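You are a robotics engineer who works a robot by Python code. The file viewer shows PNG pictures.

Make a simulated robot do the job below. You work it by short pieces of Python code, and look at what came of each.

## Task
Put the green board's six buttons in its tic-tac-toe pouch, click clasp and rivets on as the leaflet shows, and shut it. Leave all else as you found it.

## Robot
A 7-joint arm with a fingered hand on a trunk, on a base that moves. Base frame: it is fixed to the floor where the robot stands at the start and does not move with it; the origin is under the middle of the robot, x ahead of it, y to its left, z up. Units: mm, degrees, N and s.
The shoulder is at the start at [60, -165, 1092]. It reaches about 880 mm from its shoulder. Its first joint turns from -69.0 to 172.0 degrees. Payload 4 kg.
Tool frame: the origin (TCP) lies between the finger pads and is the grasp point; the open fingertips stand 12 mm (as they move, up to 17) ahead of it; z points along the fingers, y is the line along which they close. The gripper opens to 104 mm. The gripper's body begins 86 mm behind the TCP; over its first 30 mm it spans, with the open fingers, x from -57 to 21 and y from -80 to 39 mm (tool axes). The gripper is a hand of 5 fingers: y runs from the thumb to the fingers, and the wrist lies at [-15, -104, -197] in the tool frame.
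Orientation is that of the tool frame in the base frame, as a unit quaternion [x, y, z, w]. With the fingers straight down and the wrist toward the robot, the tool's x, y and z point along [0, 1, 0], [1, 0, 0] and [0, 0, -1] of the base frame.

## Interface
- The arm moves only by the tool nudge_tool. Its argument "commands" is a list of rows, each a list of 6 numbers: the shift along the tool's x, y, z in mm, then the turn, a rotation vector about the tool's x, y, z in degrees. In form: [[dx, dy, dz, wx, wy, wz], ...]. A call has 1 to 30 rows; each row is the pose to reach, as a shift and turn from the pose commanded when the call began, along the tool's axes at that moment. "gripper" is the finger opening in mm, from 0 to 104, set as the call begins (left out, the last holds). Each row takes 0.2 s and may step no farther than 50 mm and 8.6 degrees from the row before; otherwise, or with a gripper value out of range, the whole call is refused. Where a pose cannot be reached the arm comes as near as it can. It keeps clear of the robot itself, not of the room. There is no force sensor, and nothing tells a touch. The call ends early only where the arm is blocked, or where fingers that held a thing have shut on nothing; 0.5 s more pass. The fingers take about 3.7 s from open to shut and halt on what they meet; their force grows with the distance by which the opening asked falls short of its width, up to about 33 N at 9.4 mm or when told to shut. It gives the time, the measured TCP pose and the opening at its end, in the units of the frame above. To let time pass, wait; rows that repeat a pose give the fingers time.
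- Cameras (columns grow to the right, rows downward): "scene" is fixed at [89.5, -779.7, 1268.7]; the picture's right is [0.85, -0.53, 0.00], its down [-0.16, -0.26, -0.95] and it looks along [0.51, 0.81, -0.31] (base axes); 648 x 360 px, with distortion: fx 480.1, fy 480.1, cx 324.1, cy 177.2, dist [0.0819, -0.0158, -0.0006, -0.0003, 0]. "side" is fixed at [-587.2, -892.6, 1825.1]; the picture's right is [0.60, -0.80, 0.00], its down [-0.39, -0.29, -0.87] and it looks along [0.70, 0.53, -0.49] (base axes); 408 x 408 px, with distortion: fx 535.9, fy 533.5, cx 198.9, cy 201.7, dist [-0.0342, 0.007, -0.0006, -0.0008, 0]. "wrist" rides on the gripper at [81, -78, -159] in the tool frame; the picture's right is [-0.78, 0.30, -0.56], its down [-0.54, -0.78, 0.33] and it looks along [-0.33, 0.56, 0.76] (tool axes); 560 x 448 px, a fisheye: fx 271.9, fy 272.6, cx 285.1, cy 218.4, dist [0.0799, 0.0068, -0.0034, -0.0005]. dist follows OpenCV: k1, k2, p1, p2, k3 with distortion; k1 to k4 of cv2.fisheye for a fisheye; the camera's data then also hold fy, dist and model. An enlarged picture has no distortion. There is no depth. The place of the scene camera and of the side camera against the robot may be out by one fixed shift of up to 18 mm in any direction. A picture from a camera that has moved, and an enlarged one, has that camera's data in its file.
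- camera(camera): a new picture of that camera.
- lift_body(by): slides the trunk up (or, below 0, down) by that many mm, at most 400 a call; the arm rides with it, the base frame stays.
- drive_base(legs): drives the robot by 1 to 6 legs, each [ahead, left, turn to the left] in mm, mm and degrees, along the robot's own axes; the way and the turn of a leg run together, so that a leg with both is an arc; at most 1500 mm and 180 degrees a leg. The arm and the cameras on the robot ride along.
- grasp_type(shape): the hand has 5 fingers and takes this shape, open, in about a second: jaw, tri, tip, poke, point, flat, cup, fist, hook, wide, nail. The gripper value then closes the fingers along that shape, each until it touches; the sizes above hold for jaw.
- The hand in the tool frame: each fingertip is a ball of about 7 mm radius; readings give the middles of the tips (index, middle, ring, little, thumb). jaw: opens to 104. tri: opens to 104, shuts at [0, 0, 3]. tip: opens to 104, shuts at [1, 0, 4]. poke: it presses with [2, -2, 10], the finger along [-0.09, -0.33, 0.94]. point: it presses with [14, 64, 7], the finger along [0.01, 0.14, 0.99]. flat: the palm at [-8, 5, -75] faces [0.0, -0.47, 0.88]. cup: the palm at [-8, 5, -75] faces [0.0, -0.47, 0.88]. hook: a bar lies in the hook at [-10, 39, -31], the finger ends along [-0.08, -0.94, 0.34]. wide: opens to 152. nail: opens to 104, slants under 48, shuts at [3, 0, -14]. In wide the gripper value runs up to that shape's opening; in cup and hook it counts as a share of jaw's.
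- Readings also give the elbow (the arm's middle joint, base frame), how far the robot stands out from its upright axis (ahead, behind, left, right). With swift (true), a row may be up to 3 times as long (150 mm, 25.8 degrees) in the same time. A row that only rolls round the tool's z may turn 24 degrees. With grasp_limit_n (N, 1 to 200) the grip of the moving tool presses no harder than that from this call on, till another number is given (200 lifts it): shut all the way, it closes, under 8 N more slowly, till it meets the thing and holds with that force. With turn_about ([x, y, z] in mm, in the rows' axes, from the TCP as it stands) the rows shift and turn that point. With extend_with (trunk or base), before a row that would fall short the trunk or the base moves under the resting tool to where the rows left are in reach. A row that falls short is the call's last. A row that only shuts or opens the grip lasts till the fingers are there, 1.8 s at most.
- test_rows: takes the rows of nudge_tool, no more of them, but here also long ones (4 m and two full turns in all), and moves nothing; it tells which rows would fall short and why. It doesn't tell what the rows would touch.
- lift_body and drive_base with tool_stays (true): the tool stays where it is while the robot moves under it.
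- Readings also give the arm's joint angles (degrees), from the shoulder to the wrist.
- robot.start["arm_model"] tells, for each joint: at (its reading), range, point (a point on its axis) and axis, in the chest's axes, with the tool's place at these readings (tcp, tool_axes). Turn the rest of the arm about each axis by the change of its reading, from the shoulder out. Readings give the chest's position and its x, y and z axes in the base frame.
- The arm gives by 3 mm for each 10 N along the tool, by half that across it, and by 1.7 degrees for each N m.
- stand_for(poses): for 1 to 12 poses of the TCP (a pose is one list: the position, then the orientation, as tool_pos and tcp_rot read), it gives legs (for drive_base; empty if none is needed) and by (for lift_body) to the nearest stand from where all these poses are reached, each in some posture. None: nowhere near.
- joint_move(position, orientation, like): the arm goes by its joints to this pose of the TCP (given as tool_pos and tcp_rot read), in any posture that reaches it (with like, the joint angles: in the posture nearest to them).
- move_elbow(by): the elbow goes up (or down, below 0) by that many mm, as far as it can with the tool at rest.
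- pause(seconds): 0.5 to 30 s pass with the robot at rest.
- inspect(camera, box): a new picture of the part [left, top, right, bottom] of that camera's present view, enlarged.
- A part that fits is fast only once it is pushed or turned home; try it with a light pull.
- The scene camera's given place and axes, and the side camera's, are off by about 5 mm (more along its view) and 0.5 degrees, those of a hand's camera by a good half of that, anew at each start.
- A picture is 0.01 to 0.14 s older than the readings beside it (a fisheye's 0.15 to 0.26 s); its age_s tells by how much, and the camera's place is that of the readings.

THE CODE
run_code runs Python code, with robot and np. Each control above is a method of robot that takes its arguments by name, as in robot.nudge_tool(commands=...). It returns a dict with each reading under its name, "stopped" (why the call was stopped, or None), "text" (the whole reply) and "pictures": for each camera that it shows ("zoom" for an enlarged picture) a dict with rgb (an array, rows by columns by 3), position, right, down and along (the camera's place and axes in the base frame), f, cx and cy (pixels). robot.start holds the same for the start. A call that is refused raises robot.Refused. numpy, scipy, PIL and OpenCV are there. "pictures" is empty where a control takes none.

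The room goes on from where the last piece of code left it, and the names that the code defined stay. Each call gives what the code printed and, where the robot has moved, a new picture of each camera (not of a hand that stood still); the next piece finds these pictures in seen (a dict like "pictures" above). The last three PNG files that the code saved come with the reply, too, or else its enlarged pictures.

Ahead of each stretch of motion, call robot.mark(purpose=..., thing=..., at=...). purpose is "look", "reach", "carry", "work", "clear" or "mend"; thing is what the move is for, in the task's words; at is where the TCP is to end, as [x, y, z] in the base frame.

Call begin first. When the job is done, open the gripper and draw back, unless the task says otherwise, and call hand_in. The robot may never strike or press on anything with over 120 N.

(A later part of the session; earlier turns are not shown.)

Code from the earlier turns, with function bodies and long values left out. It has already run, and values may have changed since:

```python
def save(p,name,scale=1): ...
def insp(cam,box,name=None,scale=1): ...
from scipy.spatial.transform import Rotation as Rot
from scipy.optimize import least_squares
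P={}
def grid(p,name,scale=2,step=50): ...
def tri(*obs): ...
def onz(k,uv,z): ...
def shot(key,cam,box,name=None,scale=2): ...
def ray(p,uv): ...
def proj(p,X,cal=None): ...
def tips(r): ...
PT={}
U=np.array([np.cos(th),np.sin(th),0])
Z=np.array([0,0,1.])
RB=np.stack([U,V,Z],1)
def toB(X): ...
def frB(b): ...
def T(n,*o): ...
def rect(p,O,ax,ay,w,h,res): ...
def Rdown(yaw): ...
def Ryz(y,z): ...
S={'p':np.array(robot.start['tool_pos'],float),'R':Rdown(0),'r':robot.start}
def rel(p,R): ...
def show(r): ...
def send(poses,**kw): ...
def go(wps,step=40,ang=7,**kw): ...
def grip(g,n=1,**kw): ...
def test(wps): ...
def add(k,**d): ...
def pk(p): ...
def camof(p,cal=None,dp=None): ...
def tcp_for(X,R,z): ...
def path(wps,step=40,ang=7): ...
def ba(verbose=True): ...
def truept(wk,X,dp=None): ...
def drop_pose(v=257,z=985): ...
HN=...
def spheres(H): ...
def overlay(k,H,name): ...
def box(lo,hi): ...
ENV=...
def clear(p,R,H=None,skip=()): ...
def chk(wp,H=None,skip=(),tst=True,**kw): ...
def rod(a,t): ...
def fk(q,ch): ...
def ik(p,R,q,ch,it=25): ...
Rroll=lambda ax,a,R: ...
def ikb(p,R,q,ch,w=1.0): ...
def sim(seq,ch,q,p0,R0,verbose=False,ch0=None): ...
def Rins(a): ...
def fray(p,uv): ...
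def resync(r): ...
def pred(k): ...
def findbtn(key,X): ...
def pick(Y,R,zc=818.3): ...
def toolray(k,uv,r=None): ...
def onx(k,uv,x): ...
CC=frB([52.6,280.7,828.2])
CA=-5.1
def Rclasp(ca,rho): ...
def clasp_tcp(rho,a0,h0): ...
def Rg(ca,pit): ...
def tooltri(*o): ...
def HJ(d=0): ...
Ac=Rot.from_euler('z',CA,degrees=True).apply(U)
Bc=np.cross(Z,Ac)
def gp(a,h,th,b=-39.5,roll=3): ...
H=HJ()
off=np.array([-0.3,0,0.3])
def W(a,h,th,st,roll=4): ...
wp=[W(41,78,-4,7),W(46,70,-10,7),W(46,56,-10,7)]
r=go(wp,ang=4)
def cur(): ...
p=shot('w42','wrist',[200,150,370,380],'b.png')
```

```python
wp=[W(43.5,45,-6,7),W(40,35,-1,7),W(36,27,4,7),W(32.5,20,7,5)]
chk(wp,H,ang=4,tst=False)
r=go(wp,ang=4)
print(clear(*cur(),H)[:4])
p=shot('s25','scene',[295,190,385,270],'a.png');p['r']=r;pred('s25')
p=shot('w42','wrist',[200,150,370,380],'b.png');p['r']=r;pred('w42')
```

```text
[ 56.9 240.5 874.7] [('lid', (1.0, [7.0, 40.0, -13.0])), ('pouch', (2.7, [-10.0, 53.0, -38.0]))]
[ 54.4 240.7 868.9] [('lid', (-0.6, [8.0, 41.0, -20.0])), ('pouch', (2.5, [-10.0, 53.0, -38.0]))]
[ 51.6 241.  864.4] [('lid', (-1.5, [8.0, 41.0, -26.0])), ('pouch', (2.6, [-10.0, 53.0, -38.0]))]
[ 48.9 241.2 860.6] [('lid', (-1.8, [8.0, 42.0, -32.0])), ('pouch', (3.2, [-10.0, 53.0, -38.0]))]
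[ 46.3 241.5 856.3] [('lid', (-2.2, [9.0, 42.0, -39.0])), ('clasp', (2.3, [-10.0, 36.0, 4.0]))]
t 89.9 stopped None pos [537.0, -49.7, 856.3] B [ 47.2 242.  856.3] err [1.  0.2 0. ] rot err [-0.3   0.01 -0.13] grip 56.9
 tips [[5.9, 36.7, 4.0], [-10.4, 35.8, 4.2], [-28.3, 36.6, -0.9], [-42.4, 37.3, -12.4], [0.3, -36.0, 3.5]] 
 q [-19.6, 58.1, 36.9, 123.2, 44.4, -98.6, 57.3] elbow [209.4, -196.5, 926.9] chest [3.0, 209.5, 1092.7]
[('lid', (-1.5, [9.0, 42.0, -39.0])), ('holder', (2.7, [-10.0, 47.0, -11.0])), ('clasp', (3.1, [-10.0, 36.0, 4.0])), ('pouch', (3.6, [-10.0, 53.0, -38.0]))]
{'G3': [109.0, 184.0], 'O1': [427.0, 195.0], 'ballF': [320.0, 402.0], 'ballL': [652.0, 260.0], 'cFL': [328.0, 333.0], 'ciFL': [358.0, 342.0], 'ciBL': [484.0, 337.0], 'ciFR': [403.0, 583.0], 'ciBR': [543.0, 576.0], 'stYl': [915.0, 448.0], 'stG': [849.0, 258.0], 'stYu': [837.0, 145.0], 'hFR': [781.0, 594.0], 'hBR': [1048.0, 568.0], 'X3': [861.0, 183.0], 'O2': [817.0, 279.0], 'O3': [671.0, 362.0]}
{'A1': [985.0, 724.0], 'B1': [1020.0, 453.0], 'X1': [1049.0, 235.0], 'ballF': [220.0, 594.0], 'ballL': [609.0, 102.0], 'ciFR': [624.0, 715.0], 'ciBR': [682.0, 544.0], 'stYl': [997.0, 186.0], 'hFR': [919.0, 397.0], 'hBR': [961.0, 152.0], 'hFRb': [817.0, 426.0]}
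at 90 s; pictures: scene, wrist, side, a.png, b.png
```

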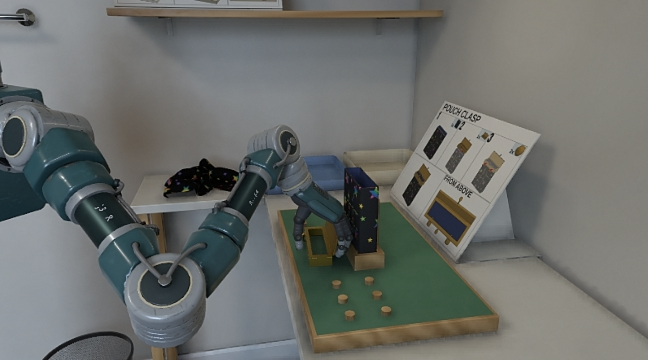

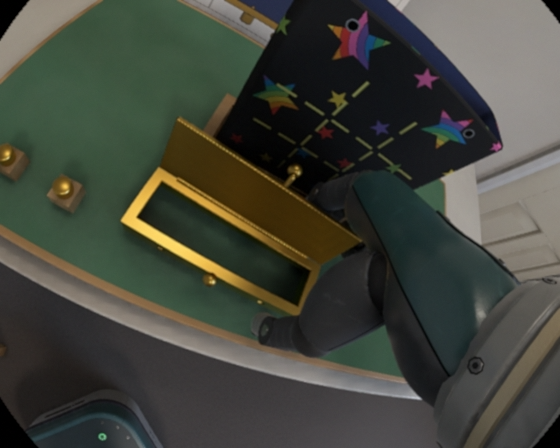

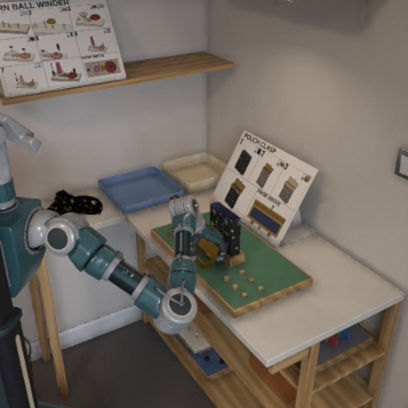

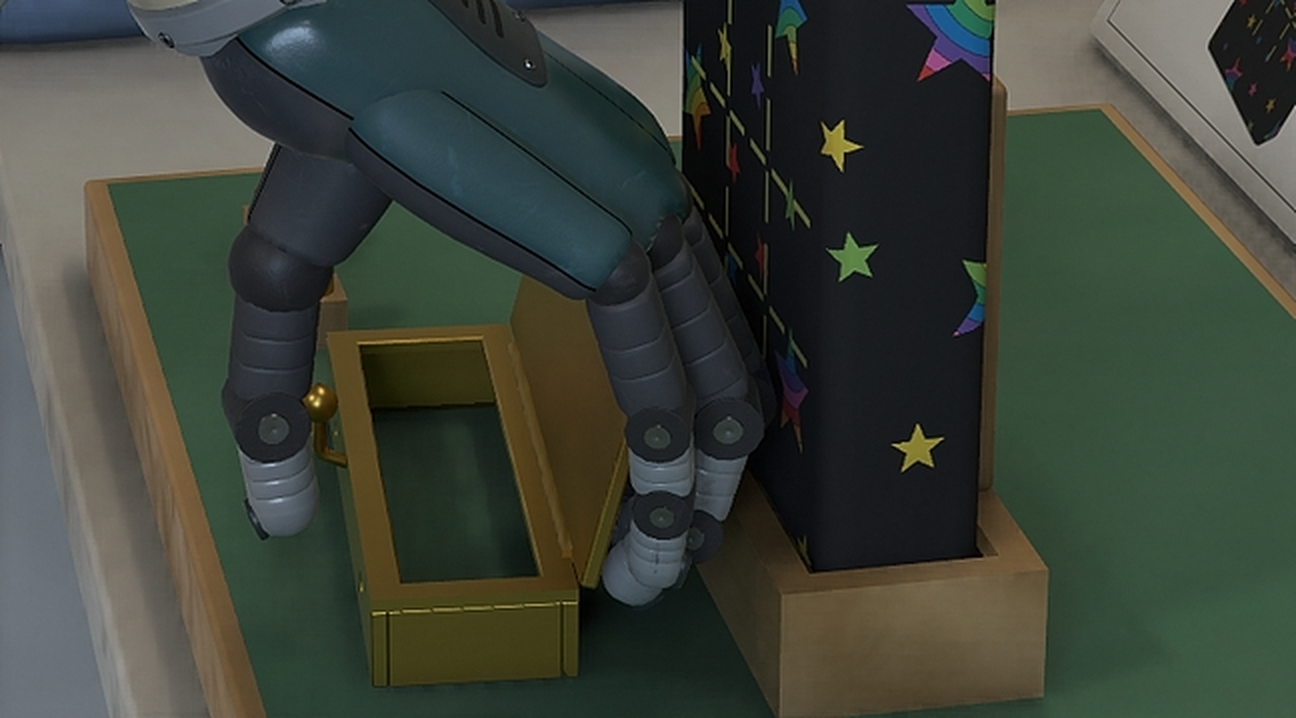

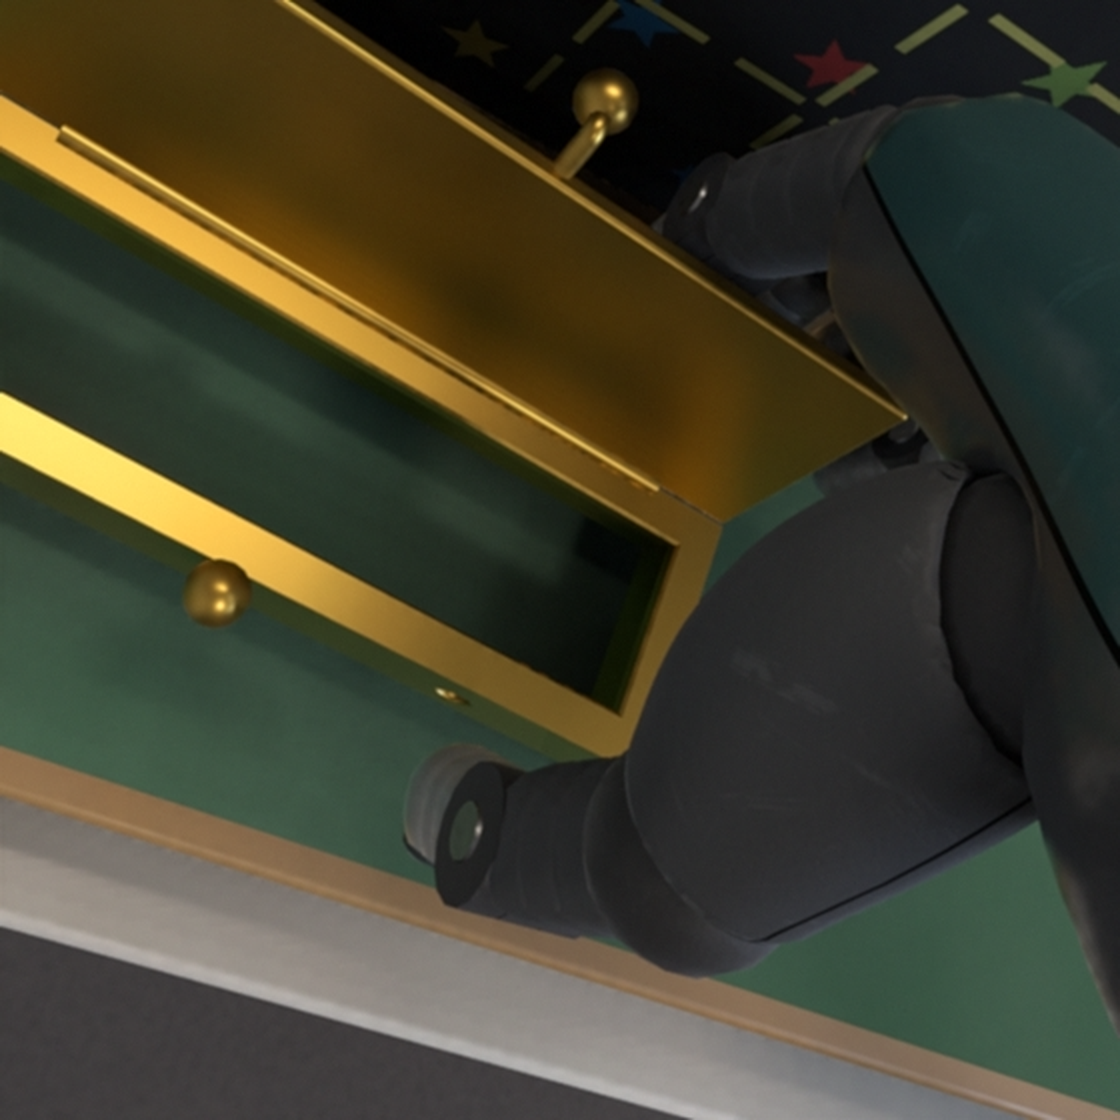

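```python
wp=[W(29,15,7,4),W(28,9.3,6,3)]
chk(wp,H,ang=4,tst=False)
r=go(wp,ang=4)
print(clear(*cur(),H)[:4]);print(toB(tips(r)))
p=shot('s25','scene',[295,190,385,270],'a.png');p['r']=r
p=shot('w42','wrist',[110,110,370,380],'b.png');p['r']=r;pred('w42')
```

```text
[ 43.8 241.7 853.2] [('lid', (-5.3, [9.0, 40.0, -44.0])), ('clasp', (-0.2, [-10.0, 36.0, 4.0]))]
[ 42.6 241.8 850.3] [('lid', (-7.4, [9.0, 40.0, -44.0])), ('clasp', (-1.4, [-10.0, 36.0, 4.0]))]
[ 41.9 241.8 847.6] [('lid', (-7.7, [9.0, 40.0, -44.0])), ('clasp', (-2.0, [-10.0, 36.0, 4.0]))]
[ 41.7 241.9 845. ] [('lid', (-8.7, [10.0, 38.0, -50.0])), ('clasp', (-2.1, [-10.0, 36.0, 4.0]))]
t 91.2 stopped None pos [531.7, -47.8, 844.5] B [ 41.5 241.9 844.5] err [-0.2  0.1 -0.5] rot err [-0.01  0.27 -0.06] grip 56.9
 tips [[5.9, 36.7, 4.0], [-10.4, 35.8, 4.2], [-28.3, 36.6, -0.9], [-42.4, 37.3, -12.4], [0.3, -36.0, 3.5]] 
 q [-21.1, 56.1, 36.6, 124.4, 42.1, -97.2, 57.4] elbow [196.9, -195.9, 919.3] chest [2.9, 209.6, 1092.7]
[('lid', (-9.3, [10.0, 38.0, -50.0])), ('clasp', (-2.4, [-10.0, 36.0, 4.0])), ('holder', (4.5, [-10.0, 50.0, -24.0])), ('pouch', (9.6, [-10.0, 53.0, -38.0]))]
[[ 78.  244.8 836.9]
 [ 75.5 228.7 835.7]
 [ 75.1 210.4 839.5]
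 [ 75.6 195.5 849.9]
 [  5.6 245.7 845. ]]
{'ballF': [541.0, 605.0], 'ballL': [853.0, 209.0], 'cFL': [171.0, 387.0], 'ciFL': [240.0, 374.0], 'ciBL': [349.0, 239.0], 'ciFR': [860.0, 711.0], 'ciBR': [902.0, 576.0], 'hFR': [1086.0, 462.0], 'hBR': [1114.0, 272.0], 'hFRb': [1001.0, 490.0], 'O3': [401.0, 67.0]}
at 91 s; pictures: scene, wrist, side, a.png, b.png
```

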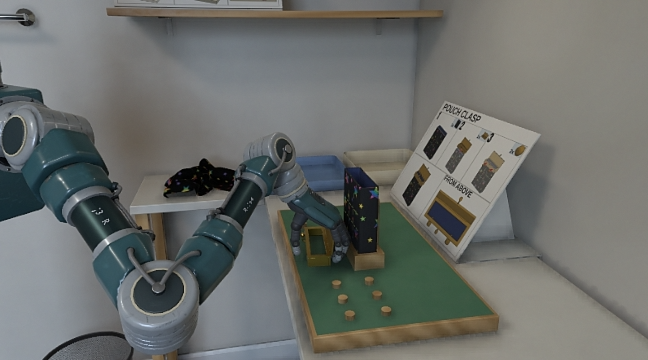

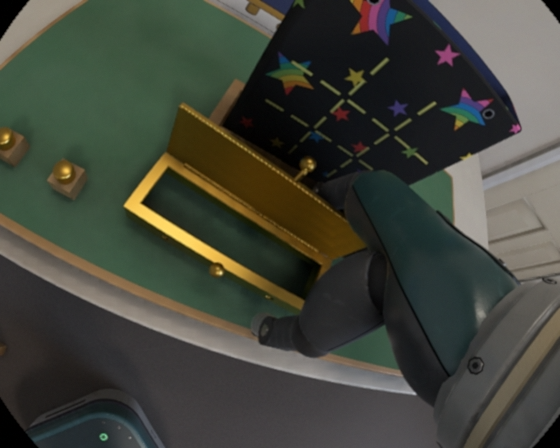

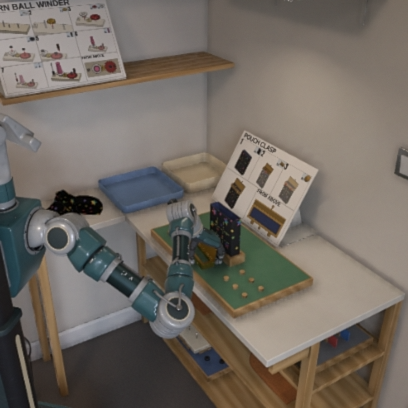

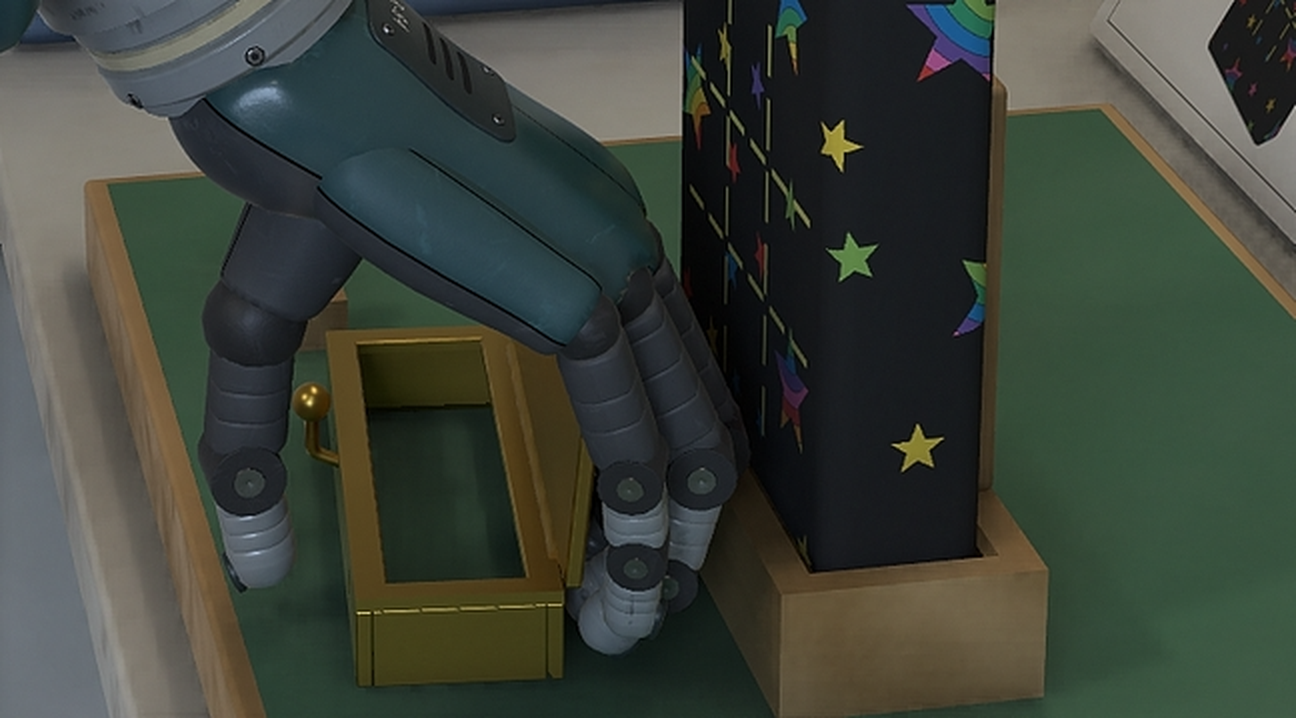

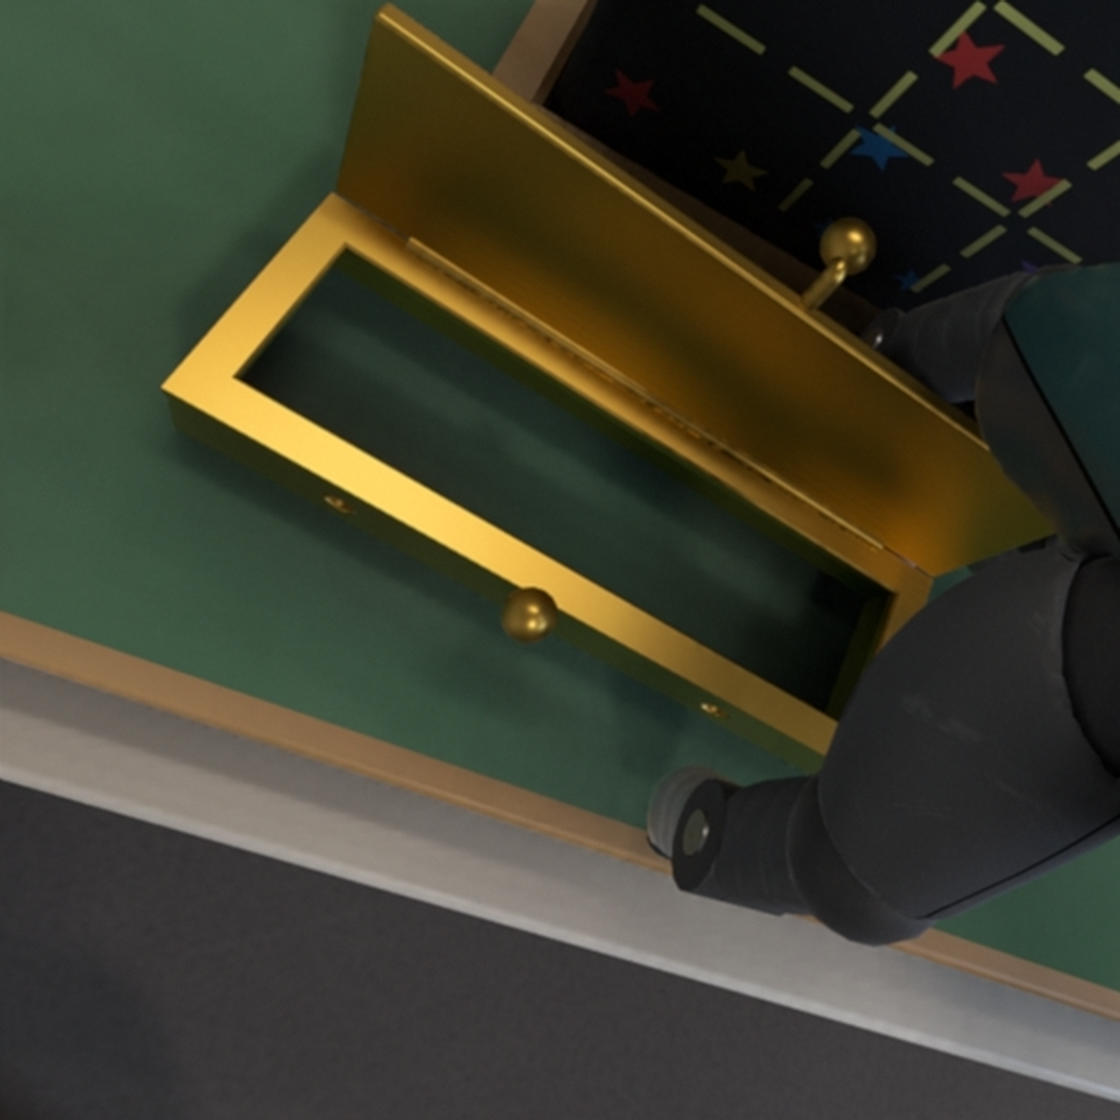

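```python
w=W(28,9.5,4.5,3)
r=send([(w[0],w[1])]*4,gripper=36)
print(toB(tips(r)))
p=shot('s25','scene',[295,190,385,270],'a.png');p['r']=r
p=shot('w42','wrist',[110,110,370,380],'b.png');p['r']=r
```

```text
t 92.4 stopped None pos [530.4, -48.7, 843.1] B [ 40.6 240.6 843.1] err [-1.3 -0.9 -1.1] rot err [-0.19  0.15 -0.12] grip 36.7
 tips [[5.0, 27.0, 3.6], [-11.4, 26.3, 3.4], [-28.4, 24.6, -0.1], [-43.0, 23.4, -11.8], [0.3, -26.5, 2.4]] 
 q [-21.8, 55.5, 36.6, 125.6, 40.1, -96.4, 57.6] elbow [193.6, -191.2, 917.5] chest [2.8, 209.6, 1092.7]
[[ 67.7 243.3 837.7]
 [ 65.4 227.1 836.9]
 [ 62.3 210.1 839.4]
 [ 60.6 194.9 850.2]
 [ 14.2 243.5 842.8]]
at 92 s; pictures: scene, wrist, side, a.png, b.png
```

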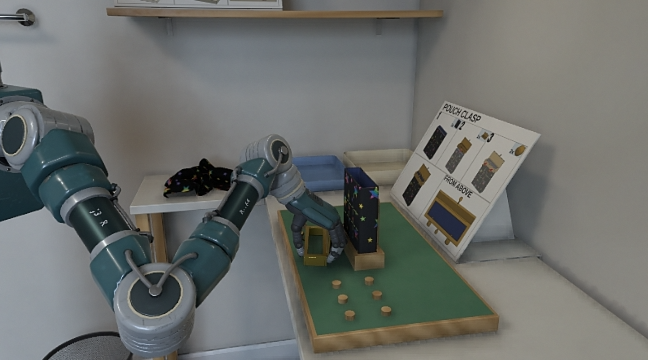

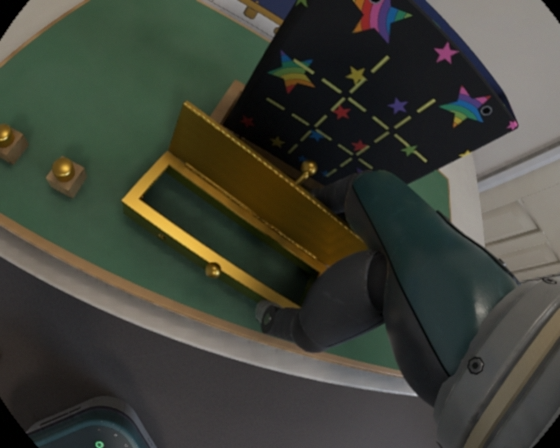

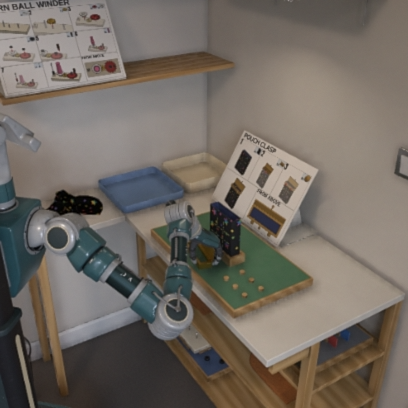

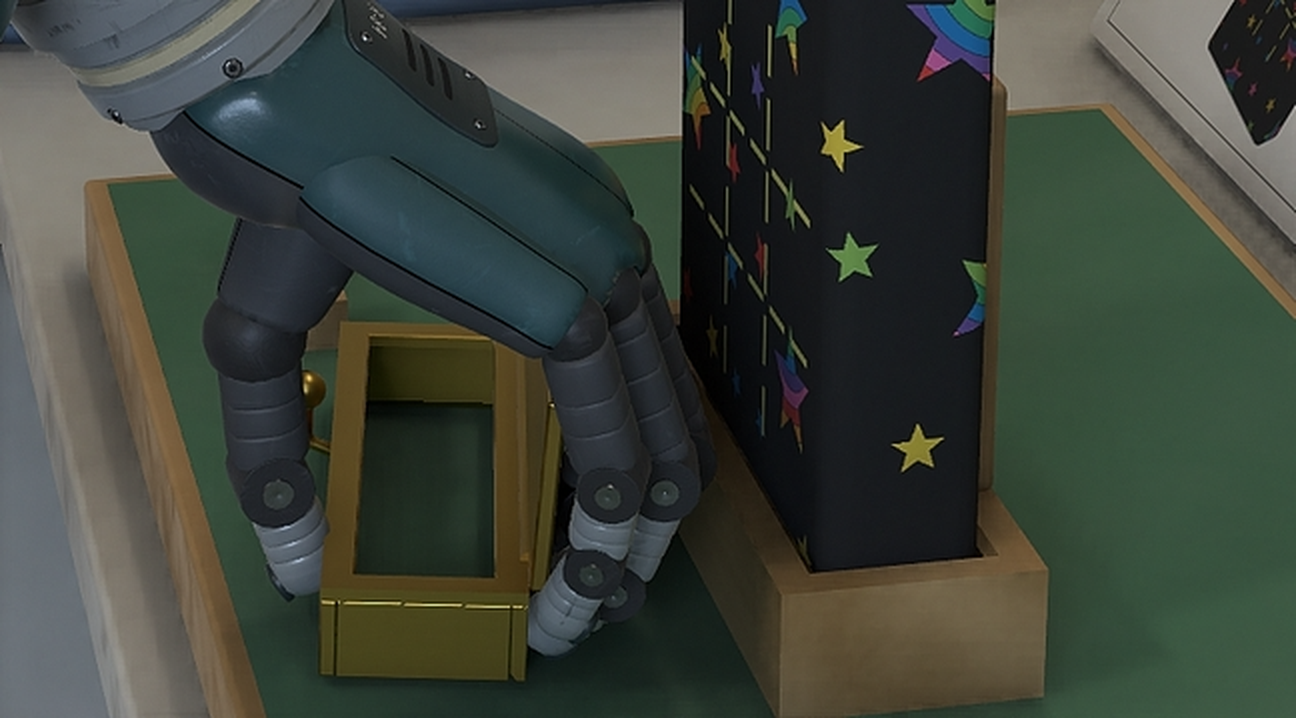

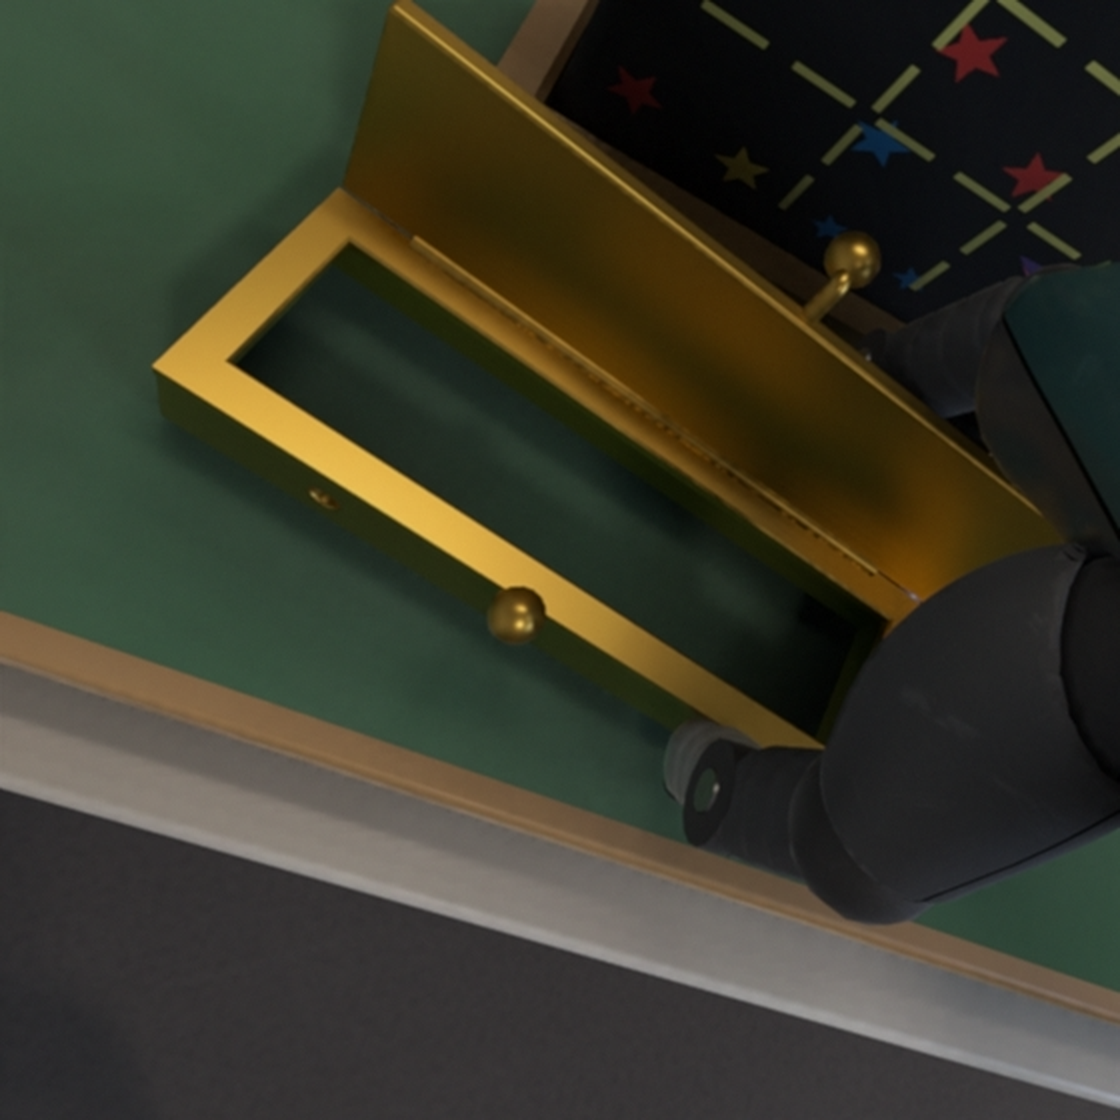

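```python
robot.mark(purpose='carry',thing='clasp onto the pouch',at=[float(x) for x in frB([133,219,985])])
r=go([(S['p']+Z*22-U*3,S['R'],7)])
print(toB(tips(r)))
p=shot('s26','scene',[285,185,375,270],'a.png');p['r']=r
p=shot('w43','wrist',[110,100,370,370],'b.png');p['r']=r
p=shot('d26','side',[165,205,235,275],'c.png',3);p['r']=r
```

```text
t 93.7 stopped None pos [528.5, -47.3, 865.8] B [ 38.4 241.2 865.8] err [-0.4 -0.6 -0.4] rot err [-0.35  0.19 -0.17] grip 36.8
 tips [[6.2, 26.0, 4.7], [-10.5, 25.3, 4.5], [-28.4, 24.6, -0.1], [-42.1, 22.5, -11.4], [0.6, -30.3, 2.4]] 
 q [-20.4, 57.0, 38.6, 126.7, 42.6, -99.9, 57.8] elbow [201.0, -191.9, 921.6] chest [2.9, 209.6, 1092.7]
[[ 64.4 245.3 859.5]
 [ 62.1 228.7 858.7]
 [ 60.  210.7 862.2]
 [ 57.4 196.5 872.7]
 [  8.2 244.7 865.8]]
at 94 s; pictures: scene, wrist, side, a.png, b.png, c.png
```

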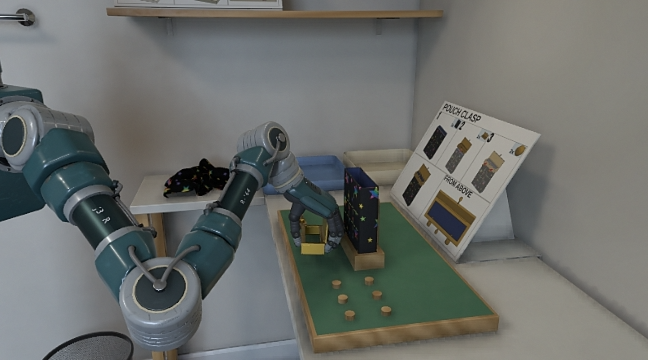

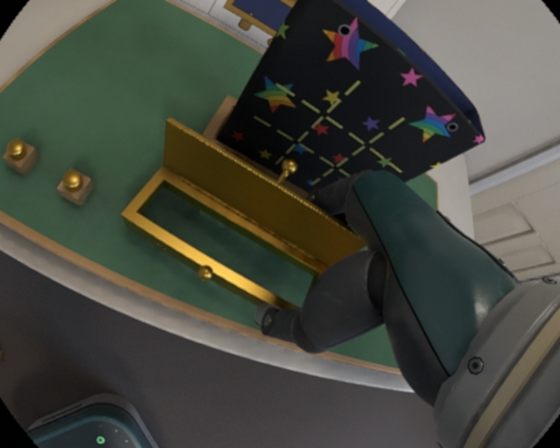

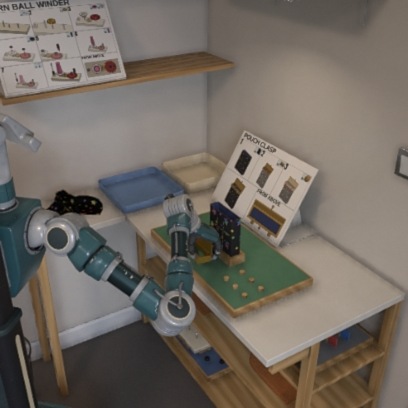

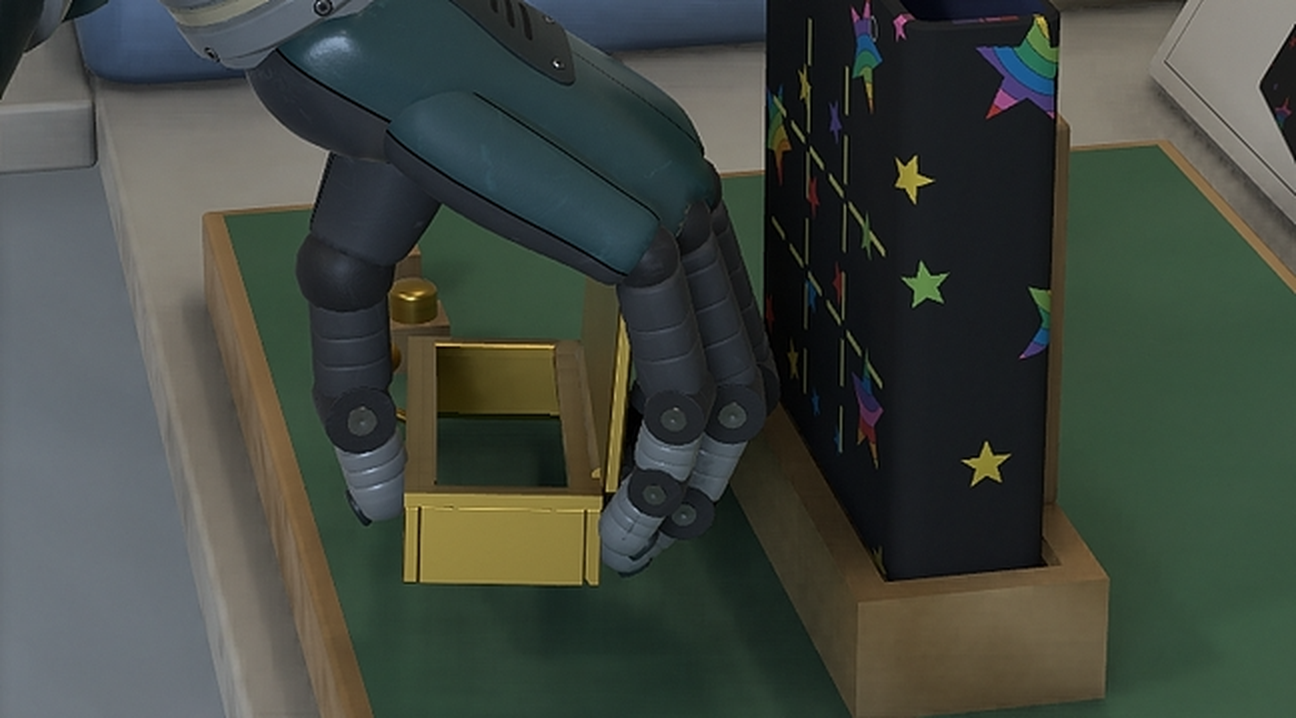

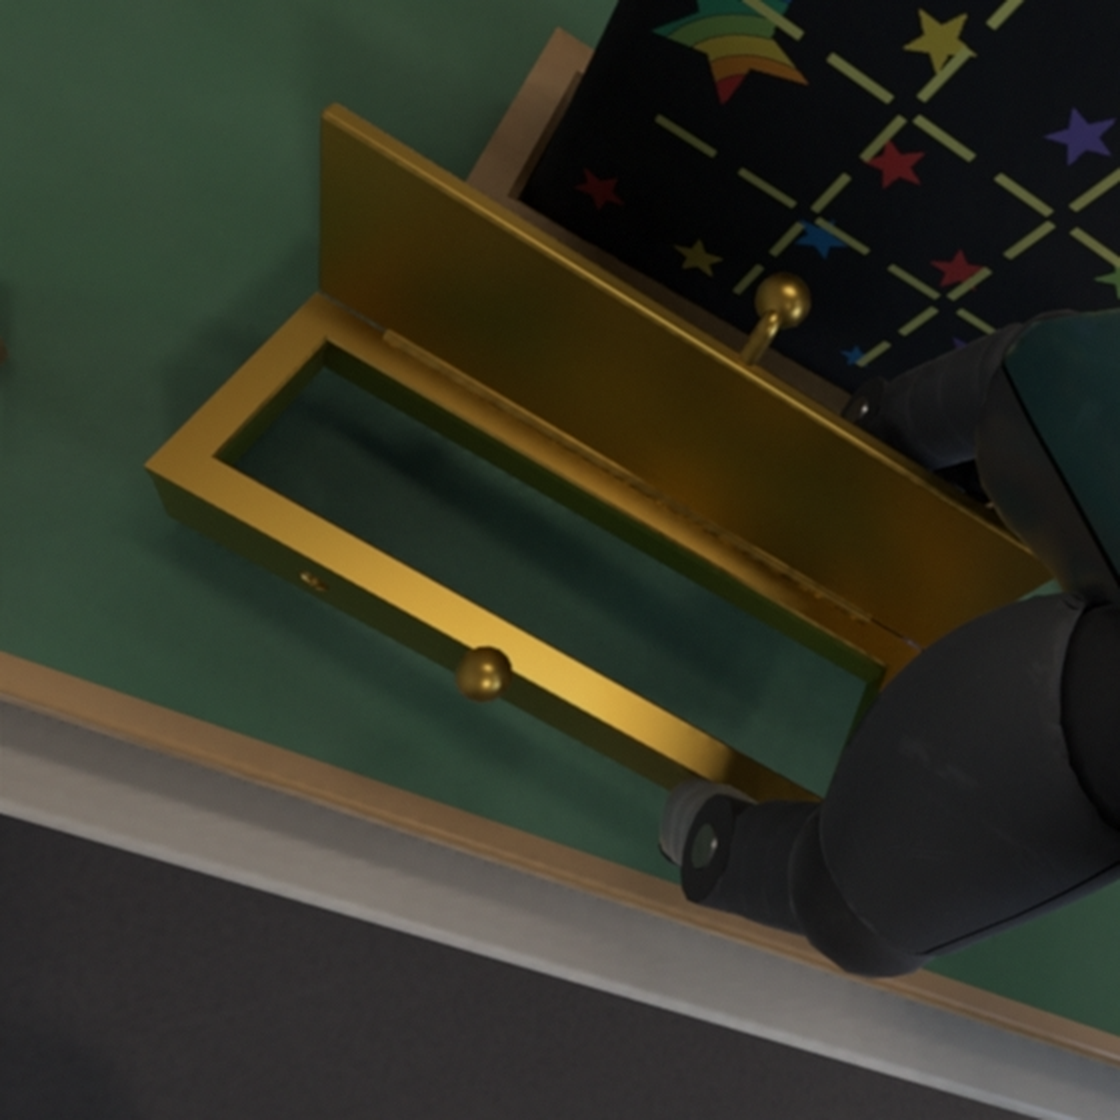

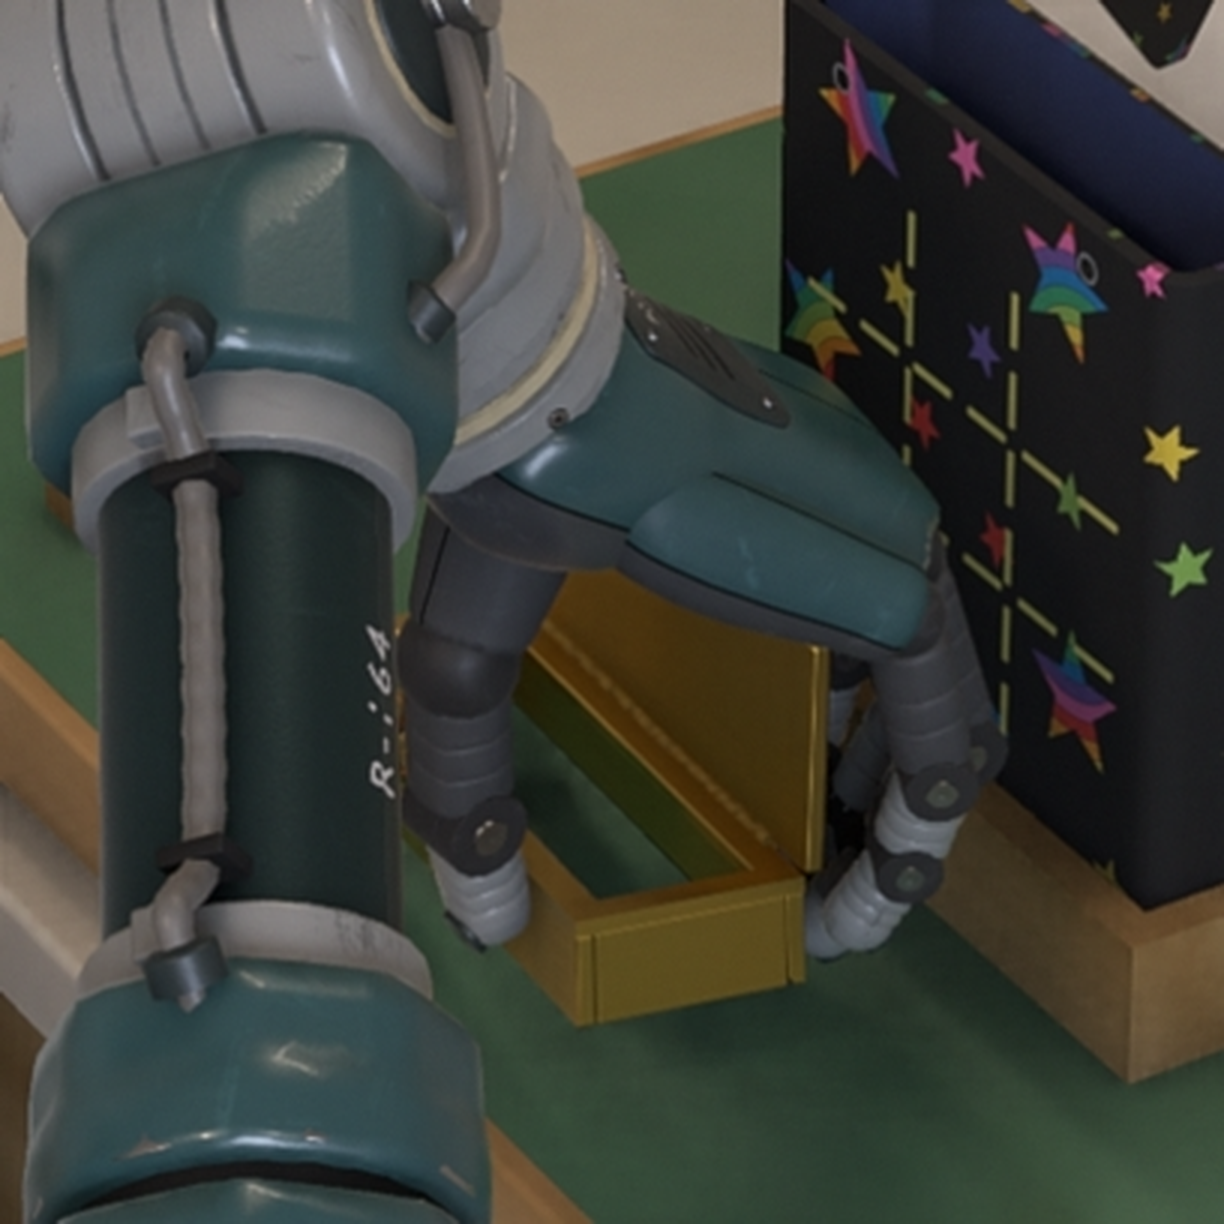

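```python
hw,hl,hh=22.1,70.0,20.2;iw,il=15.2,63.1
CM={'FL':(-hw,hl,hh),'FR':(-hw,-hl,hh),'BL':(hw,hl,hh),'BR':(hw,-hl,hh),'FLb':(-hw,hl,0),'FRb':(-hw,-hl,0),'BRb':(hw,-hl,0),'BLb':(hw,hl,0),
'iFL':(-iw,il,hh),'iFR':(-iw,-il,hh),'iBL':(iw,il,hh),'iBR':(iw,-il,hh),'hL':(-hw,40,8),'hR':(-hw,-40,8)}
CM['ball']=tuple(((PT['ballF']-CC)@np.stack([Ac,Bc,Z],1)).round(1));print(CM['ball'])
def fitobj(M,obs,x0):
    rs=[(ray(k,uv),np.array(M[n],float),(k,n)) for k,d in obs.items() for n,uv in d.items()]
    def f(x):
        Rm=RB@Rot.from_rotvec(np.radians(x[3:])).as_matrix();t=frB(x[:3])
        return np.concatenate([np.cross(d,t+Rm@m-o) for (o,d),m,_ in rs])
    s=least_squares(f,x0,loss='soft_l1',f_scale=0.5);e=np.linalg.norm(s.fun.reshape(-1,3),axis=1)
    print('pose',s.x.round(2),'res',{a[2]:round(float(v),1) for a,v in zip(rs,e) if v>0.6},'rms',np.sqrt((e**2).mean()).round(2))
    return frB(s.x[:3]),Rot.from_matrix(RB)*Rot.from_rotvec(np.radians(s.x[3:]))
ow={'w43':dict(FL=(145,466),BL=(319,294),iFL=(217,457),iBL=(327,340),iBR=(887,670),ball=(484,674),hL=(314,581),FLb=(168,514))}
os_={'s26':dict(FL=(409,337),BL=(582,341),iFL=(435,342),iBL=(556,346),iFR=(435,486),iBR=(568,488),FR=(404,492),BR=(602,496),FRb=(403,582),BRb=(599,585)),'d26':dict(FR=(574,920),BR=(803,878),FRb=(578,1026),BRb=(806,981))}
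x0=[45,280,840,0,0,0]
fitobj(CM,ow,x0);fitobj(CM,os_,x0);t,Rc_=fitobj(CM,{**ow,**os_},x0)
print({n:toB(t+Rc_.apply(CM[n])).tolist() for n in ['FLb','BLb','FRb','BRb']})
print(Rc_.inv().apply(tips(r)-t).round(1))
```

```text
(np.float64(-28.3), np.float64(4.9), np.float64(32.0))
pose [ 40.64 280.71 843.37  -8.2    3.21  -9.47] res {} rms 0.24
pose [ 41.   279.43 843.8   -9.     3.06  -9.35] res {} rms 0.33
pose [ 41.19 280.6  843.25  -8.89   3.04  -9.28] res {('w43', 'iBR'): 1.0, ('d26', 'BRb'): 0.6} rms 0.43
{'FLb': [30.4, 352.5, 833.1], 'BLb': [73.9, 345.2, 831.3], 'FRb': [8.5, 216.0, 855.2], 'BRb': [52.0, 208.7, 853.4]}
[[ 28.1 -33.4  12.2]
 [ 28.6 -49.7   8.8]
 [ 29.3 -68.2   9.5]
 [ 28.7 -84.1  17.6]
 [-27.5 -43.7  14.8]]
at 94 s; pictures: none, as the robot has not moved
```

```python
RBr=Rot.from_matrix(RB)
def inhand(t,Rc_):
    p,R=cur();return R.inv().apply(t-p),R.inv()*Rc_
def tool_for(tb,Ro,ih):
    R=Ro*ih[1].inv();return frB(tb)-R.apply(ih[0]),R
ih=inhand(*fitobj(CM,ow,x0));print(ih[0],np.degrees(ih[1].as_rotvec()))
p1,R1=tool_for([41,275,862],RBr*Rot.from_euler('z',-6,degrees=True),ih)
print(clear(p1,R1,HJ(-8),skip=('clasp','lid','ballL','ballF'))[:2])
r=go([(p1,R1,5)],ang=3,gripper=32)
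p=shot('s27','scene',[285,175,375,260],'a.png');p['r']=r
p=shot('w44','wrist',[110,100,370,370],'b.png');p['r']=r
```

```text
pose [ 40.64 280.71 843.37  -8.2    3.21  -9.47] res {} rms 0.24
[38.07265556  0.38008346 24.91539655] [115.49527618 124.86291184  10.47162098]
[('pouch', (15.6, [-10.0, 51.0, -38.0])), ('holder', (28.3, [-10.0, 41.0, -11.0]))]
t 95.0 stopped None pos [527.2, -57.0, 878.2] B [ 40.6 231.7 878.2] err [ 0.3 -1.1 -0.4] rot err [-0.13  0.21  0.08] grip 35.5
 tips [[6.2, 26.0, 4.7], [-10.5, 25.3, 4.5], [-27.5, 23.9, 0.2], [-42.6, 20.8, -12.4], [-1.2, -29.2, 2.9]] 
 q [-22.5, 49.3, 48.4, 127.7, 45.8, -94.0, 49.0] elbow [172.8, -184.9, 892.4] chest [2.6, 209.5, 1092.7]
at 95 s; pictures: scene, wrist, side, a.png, b.png
```

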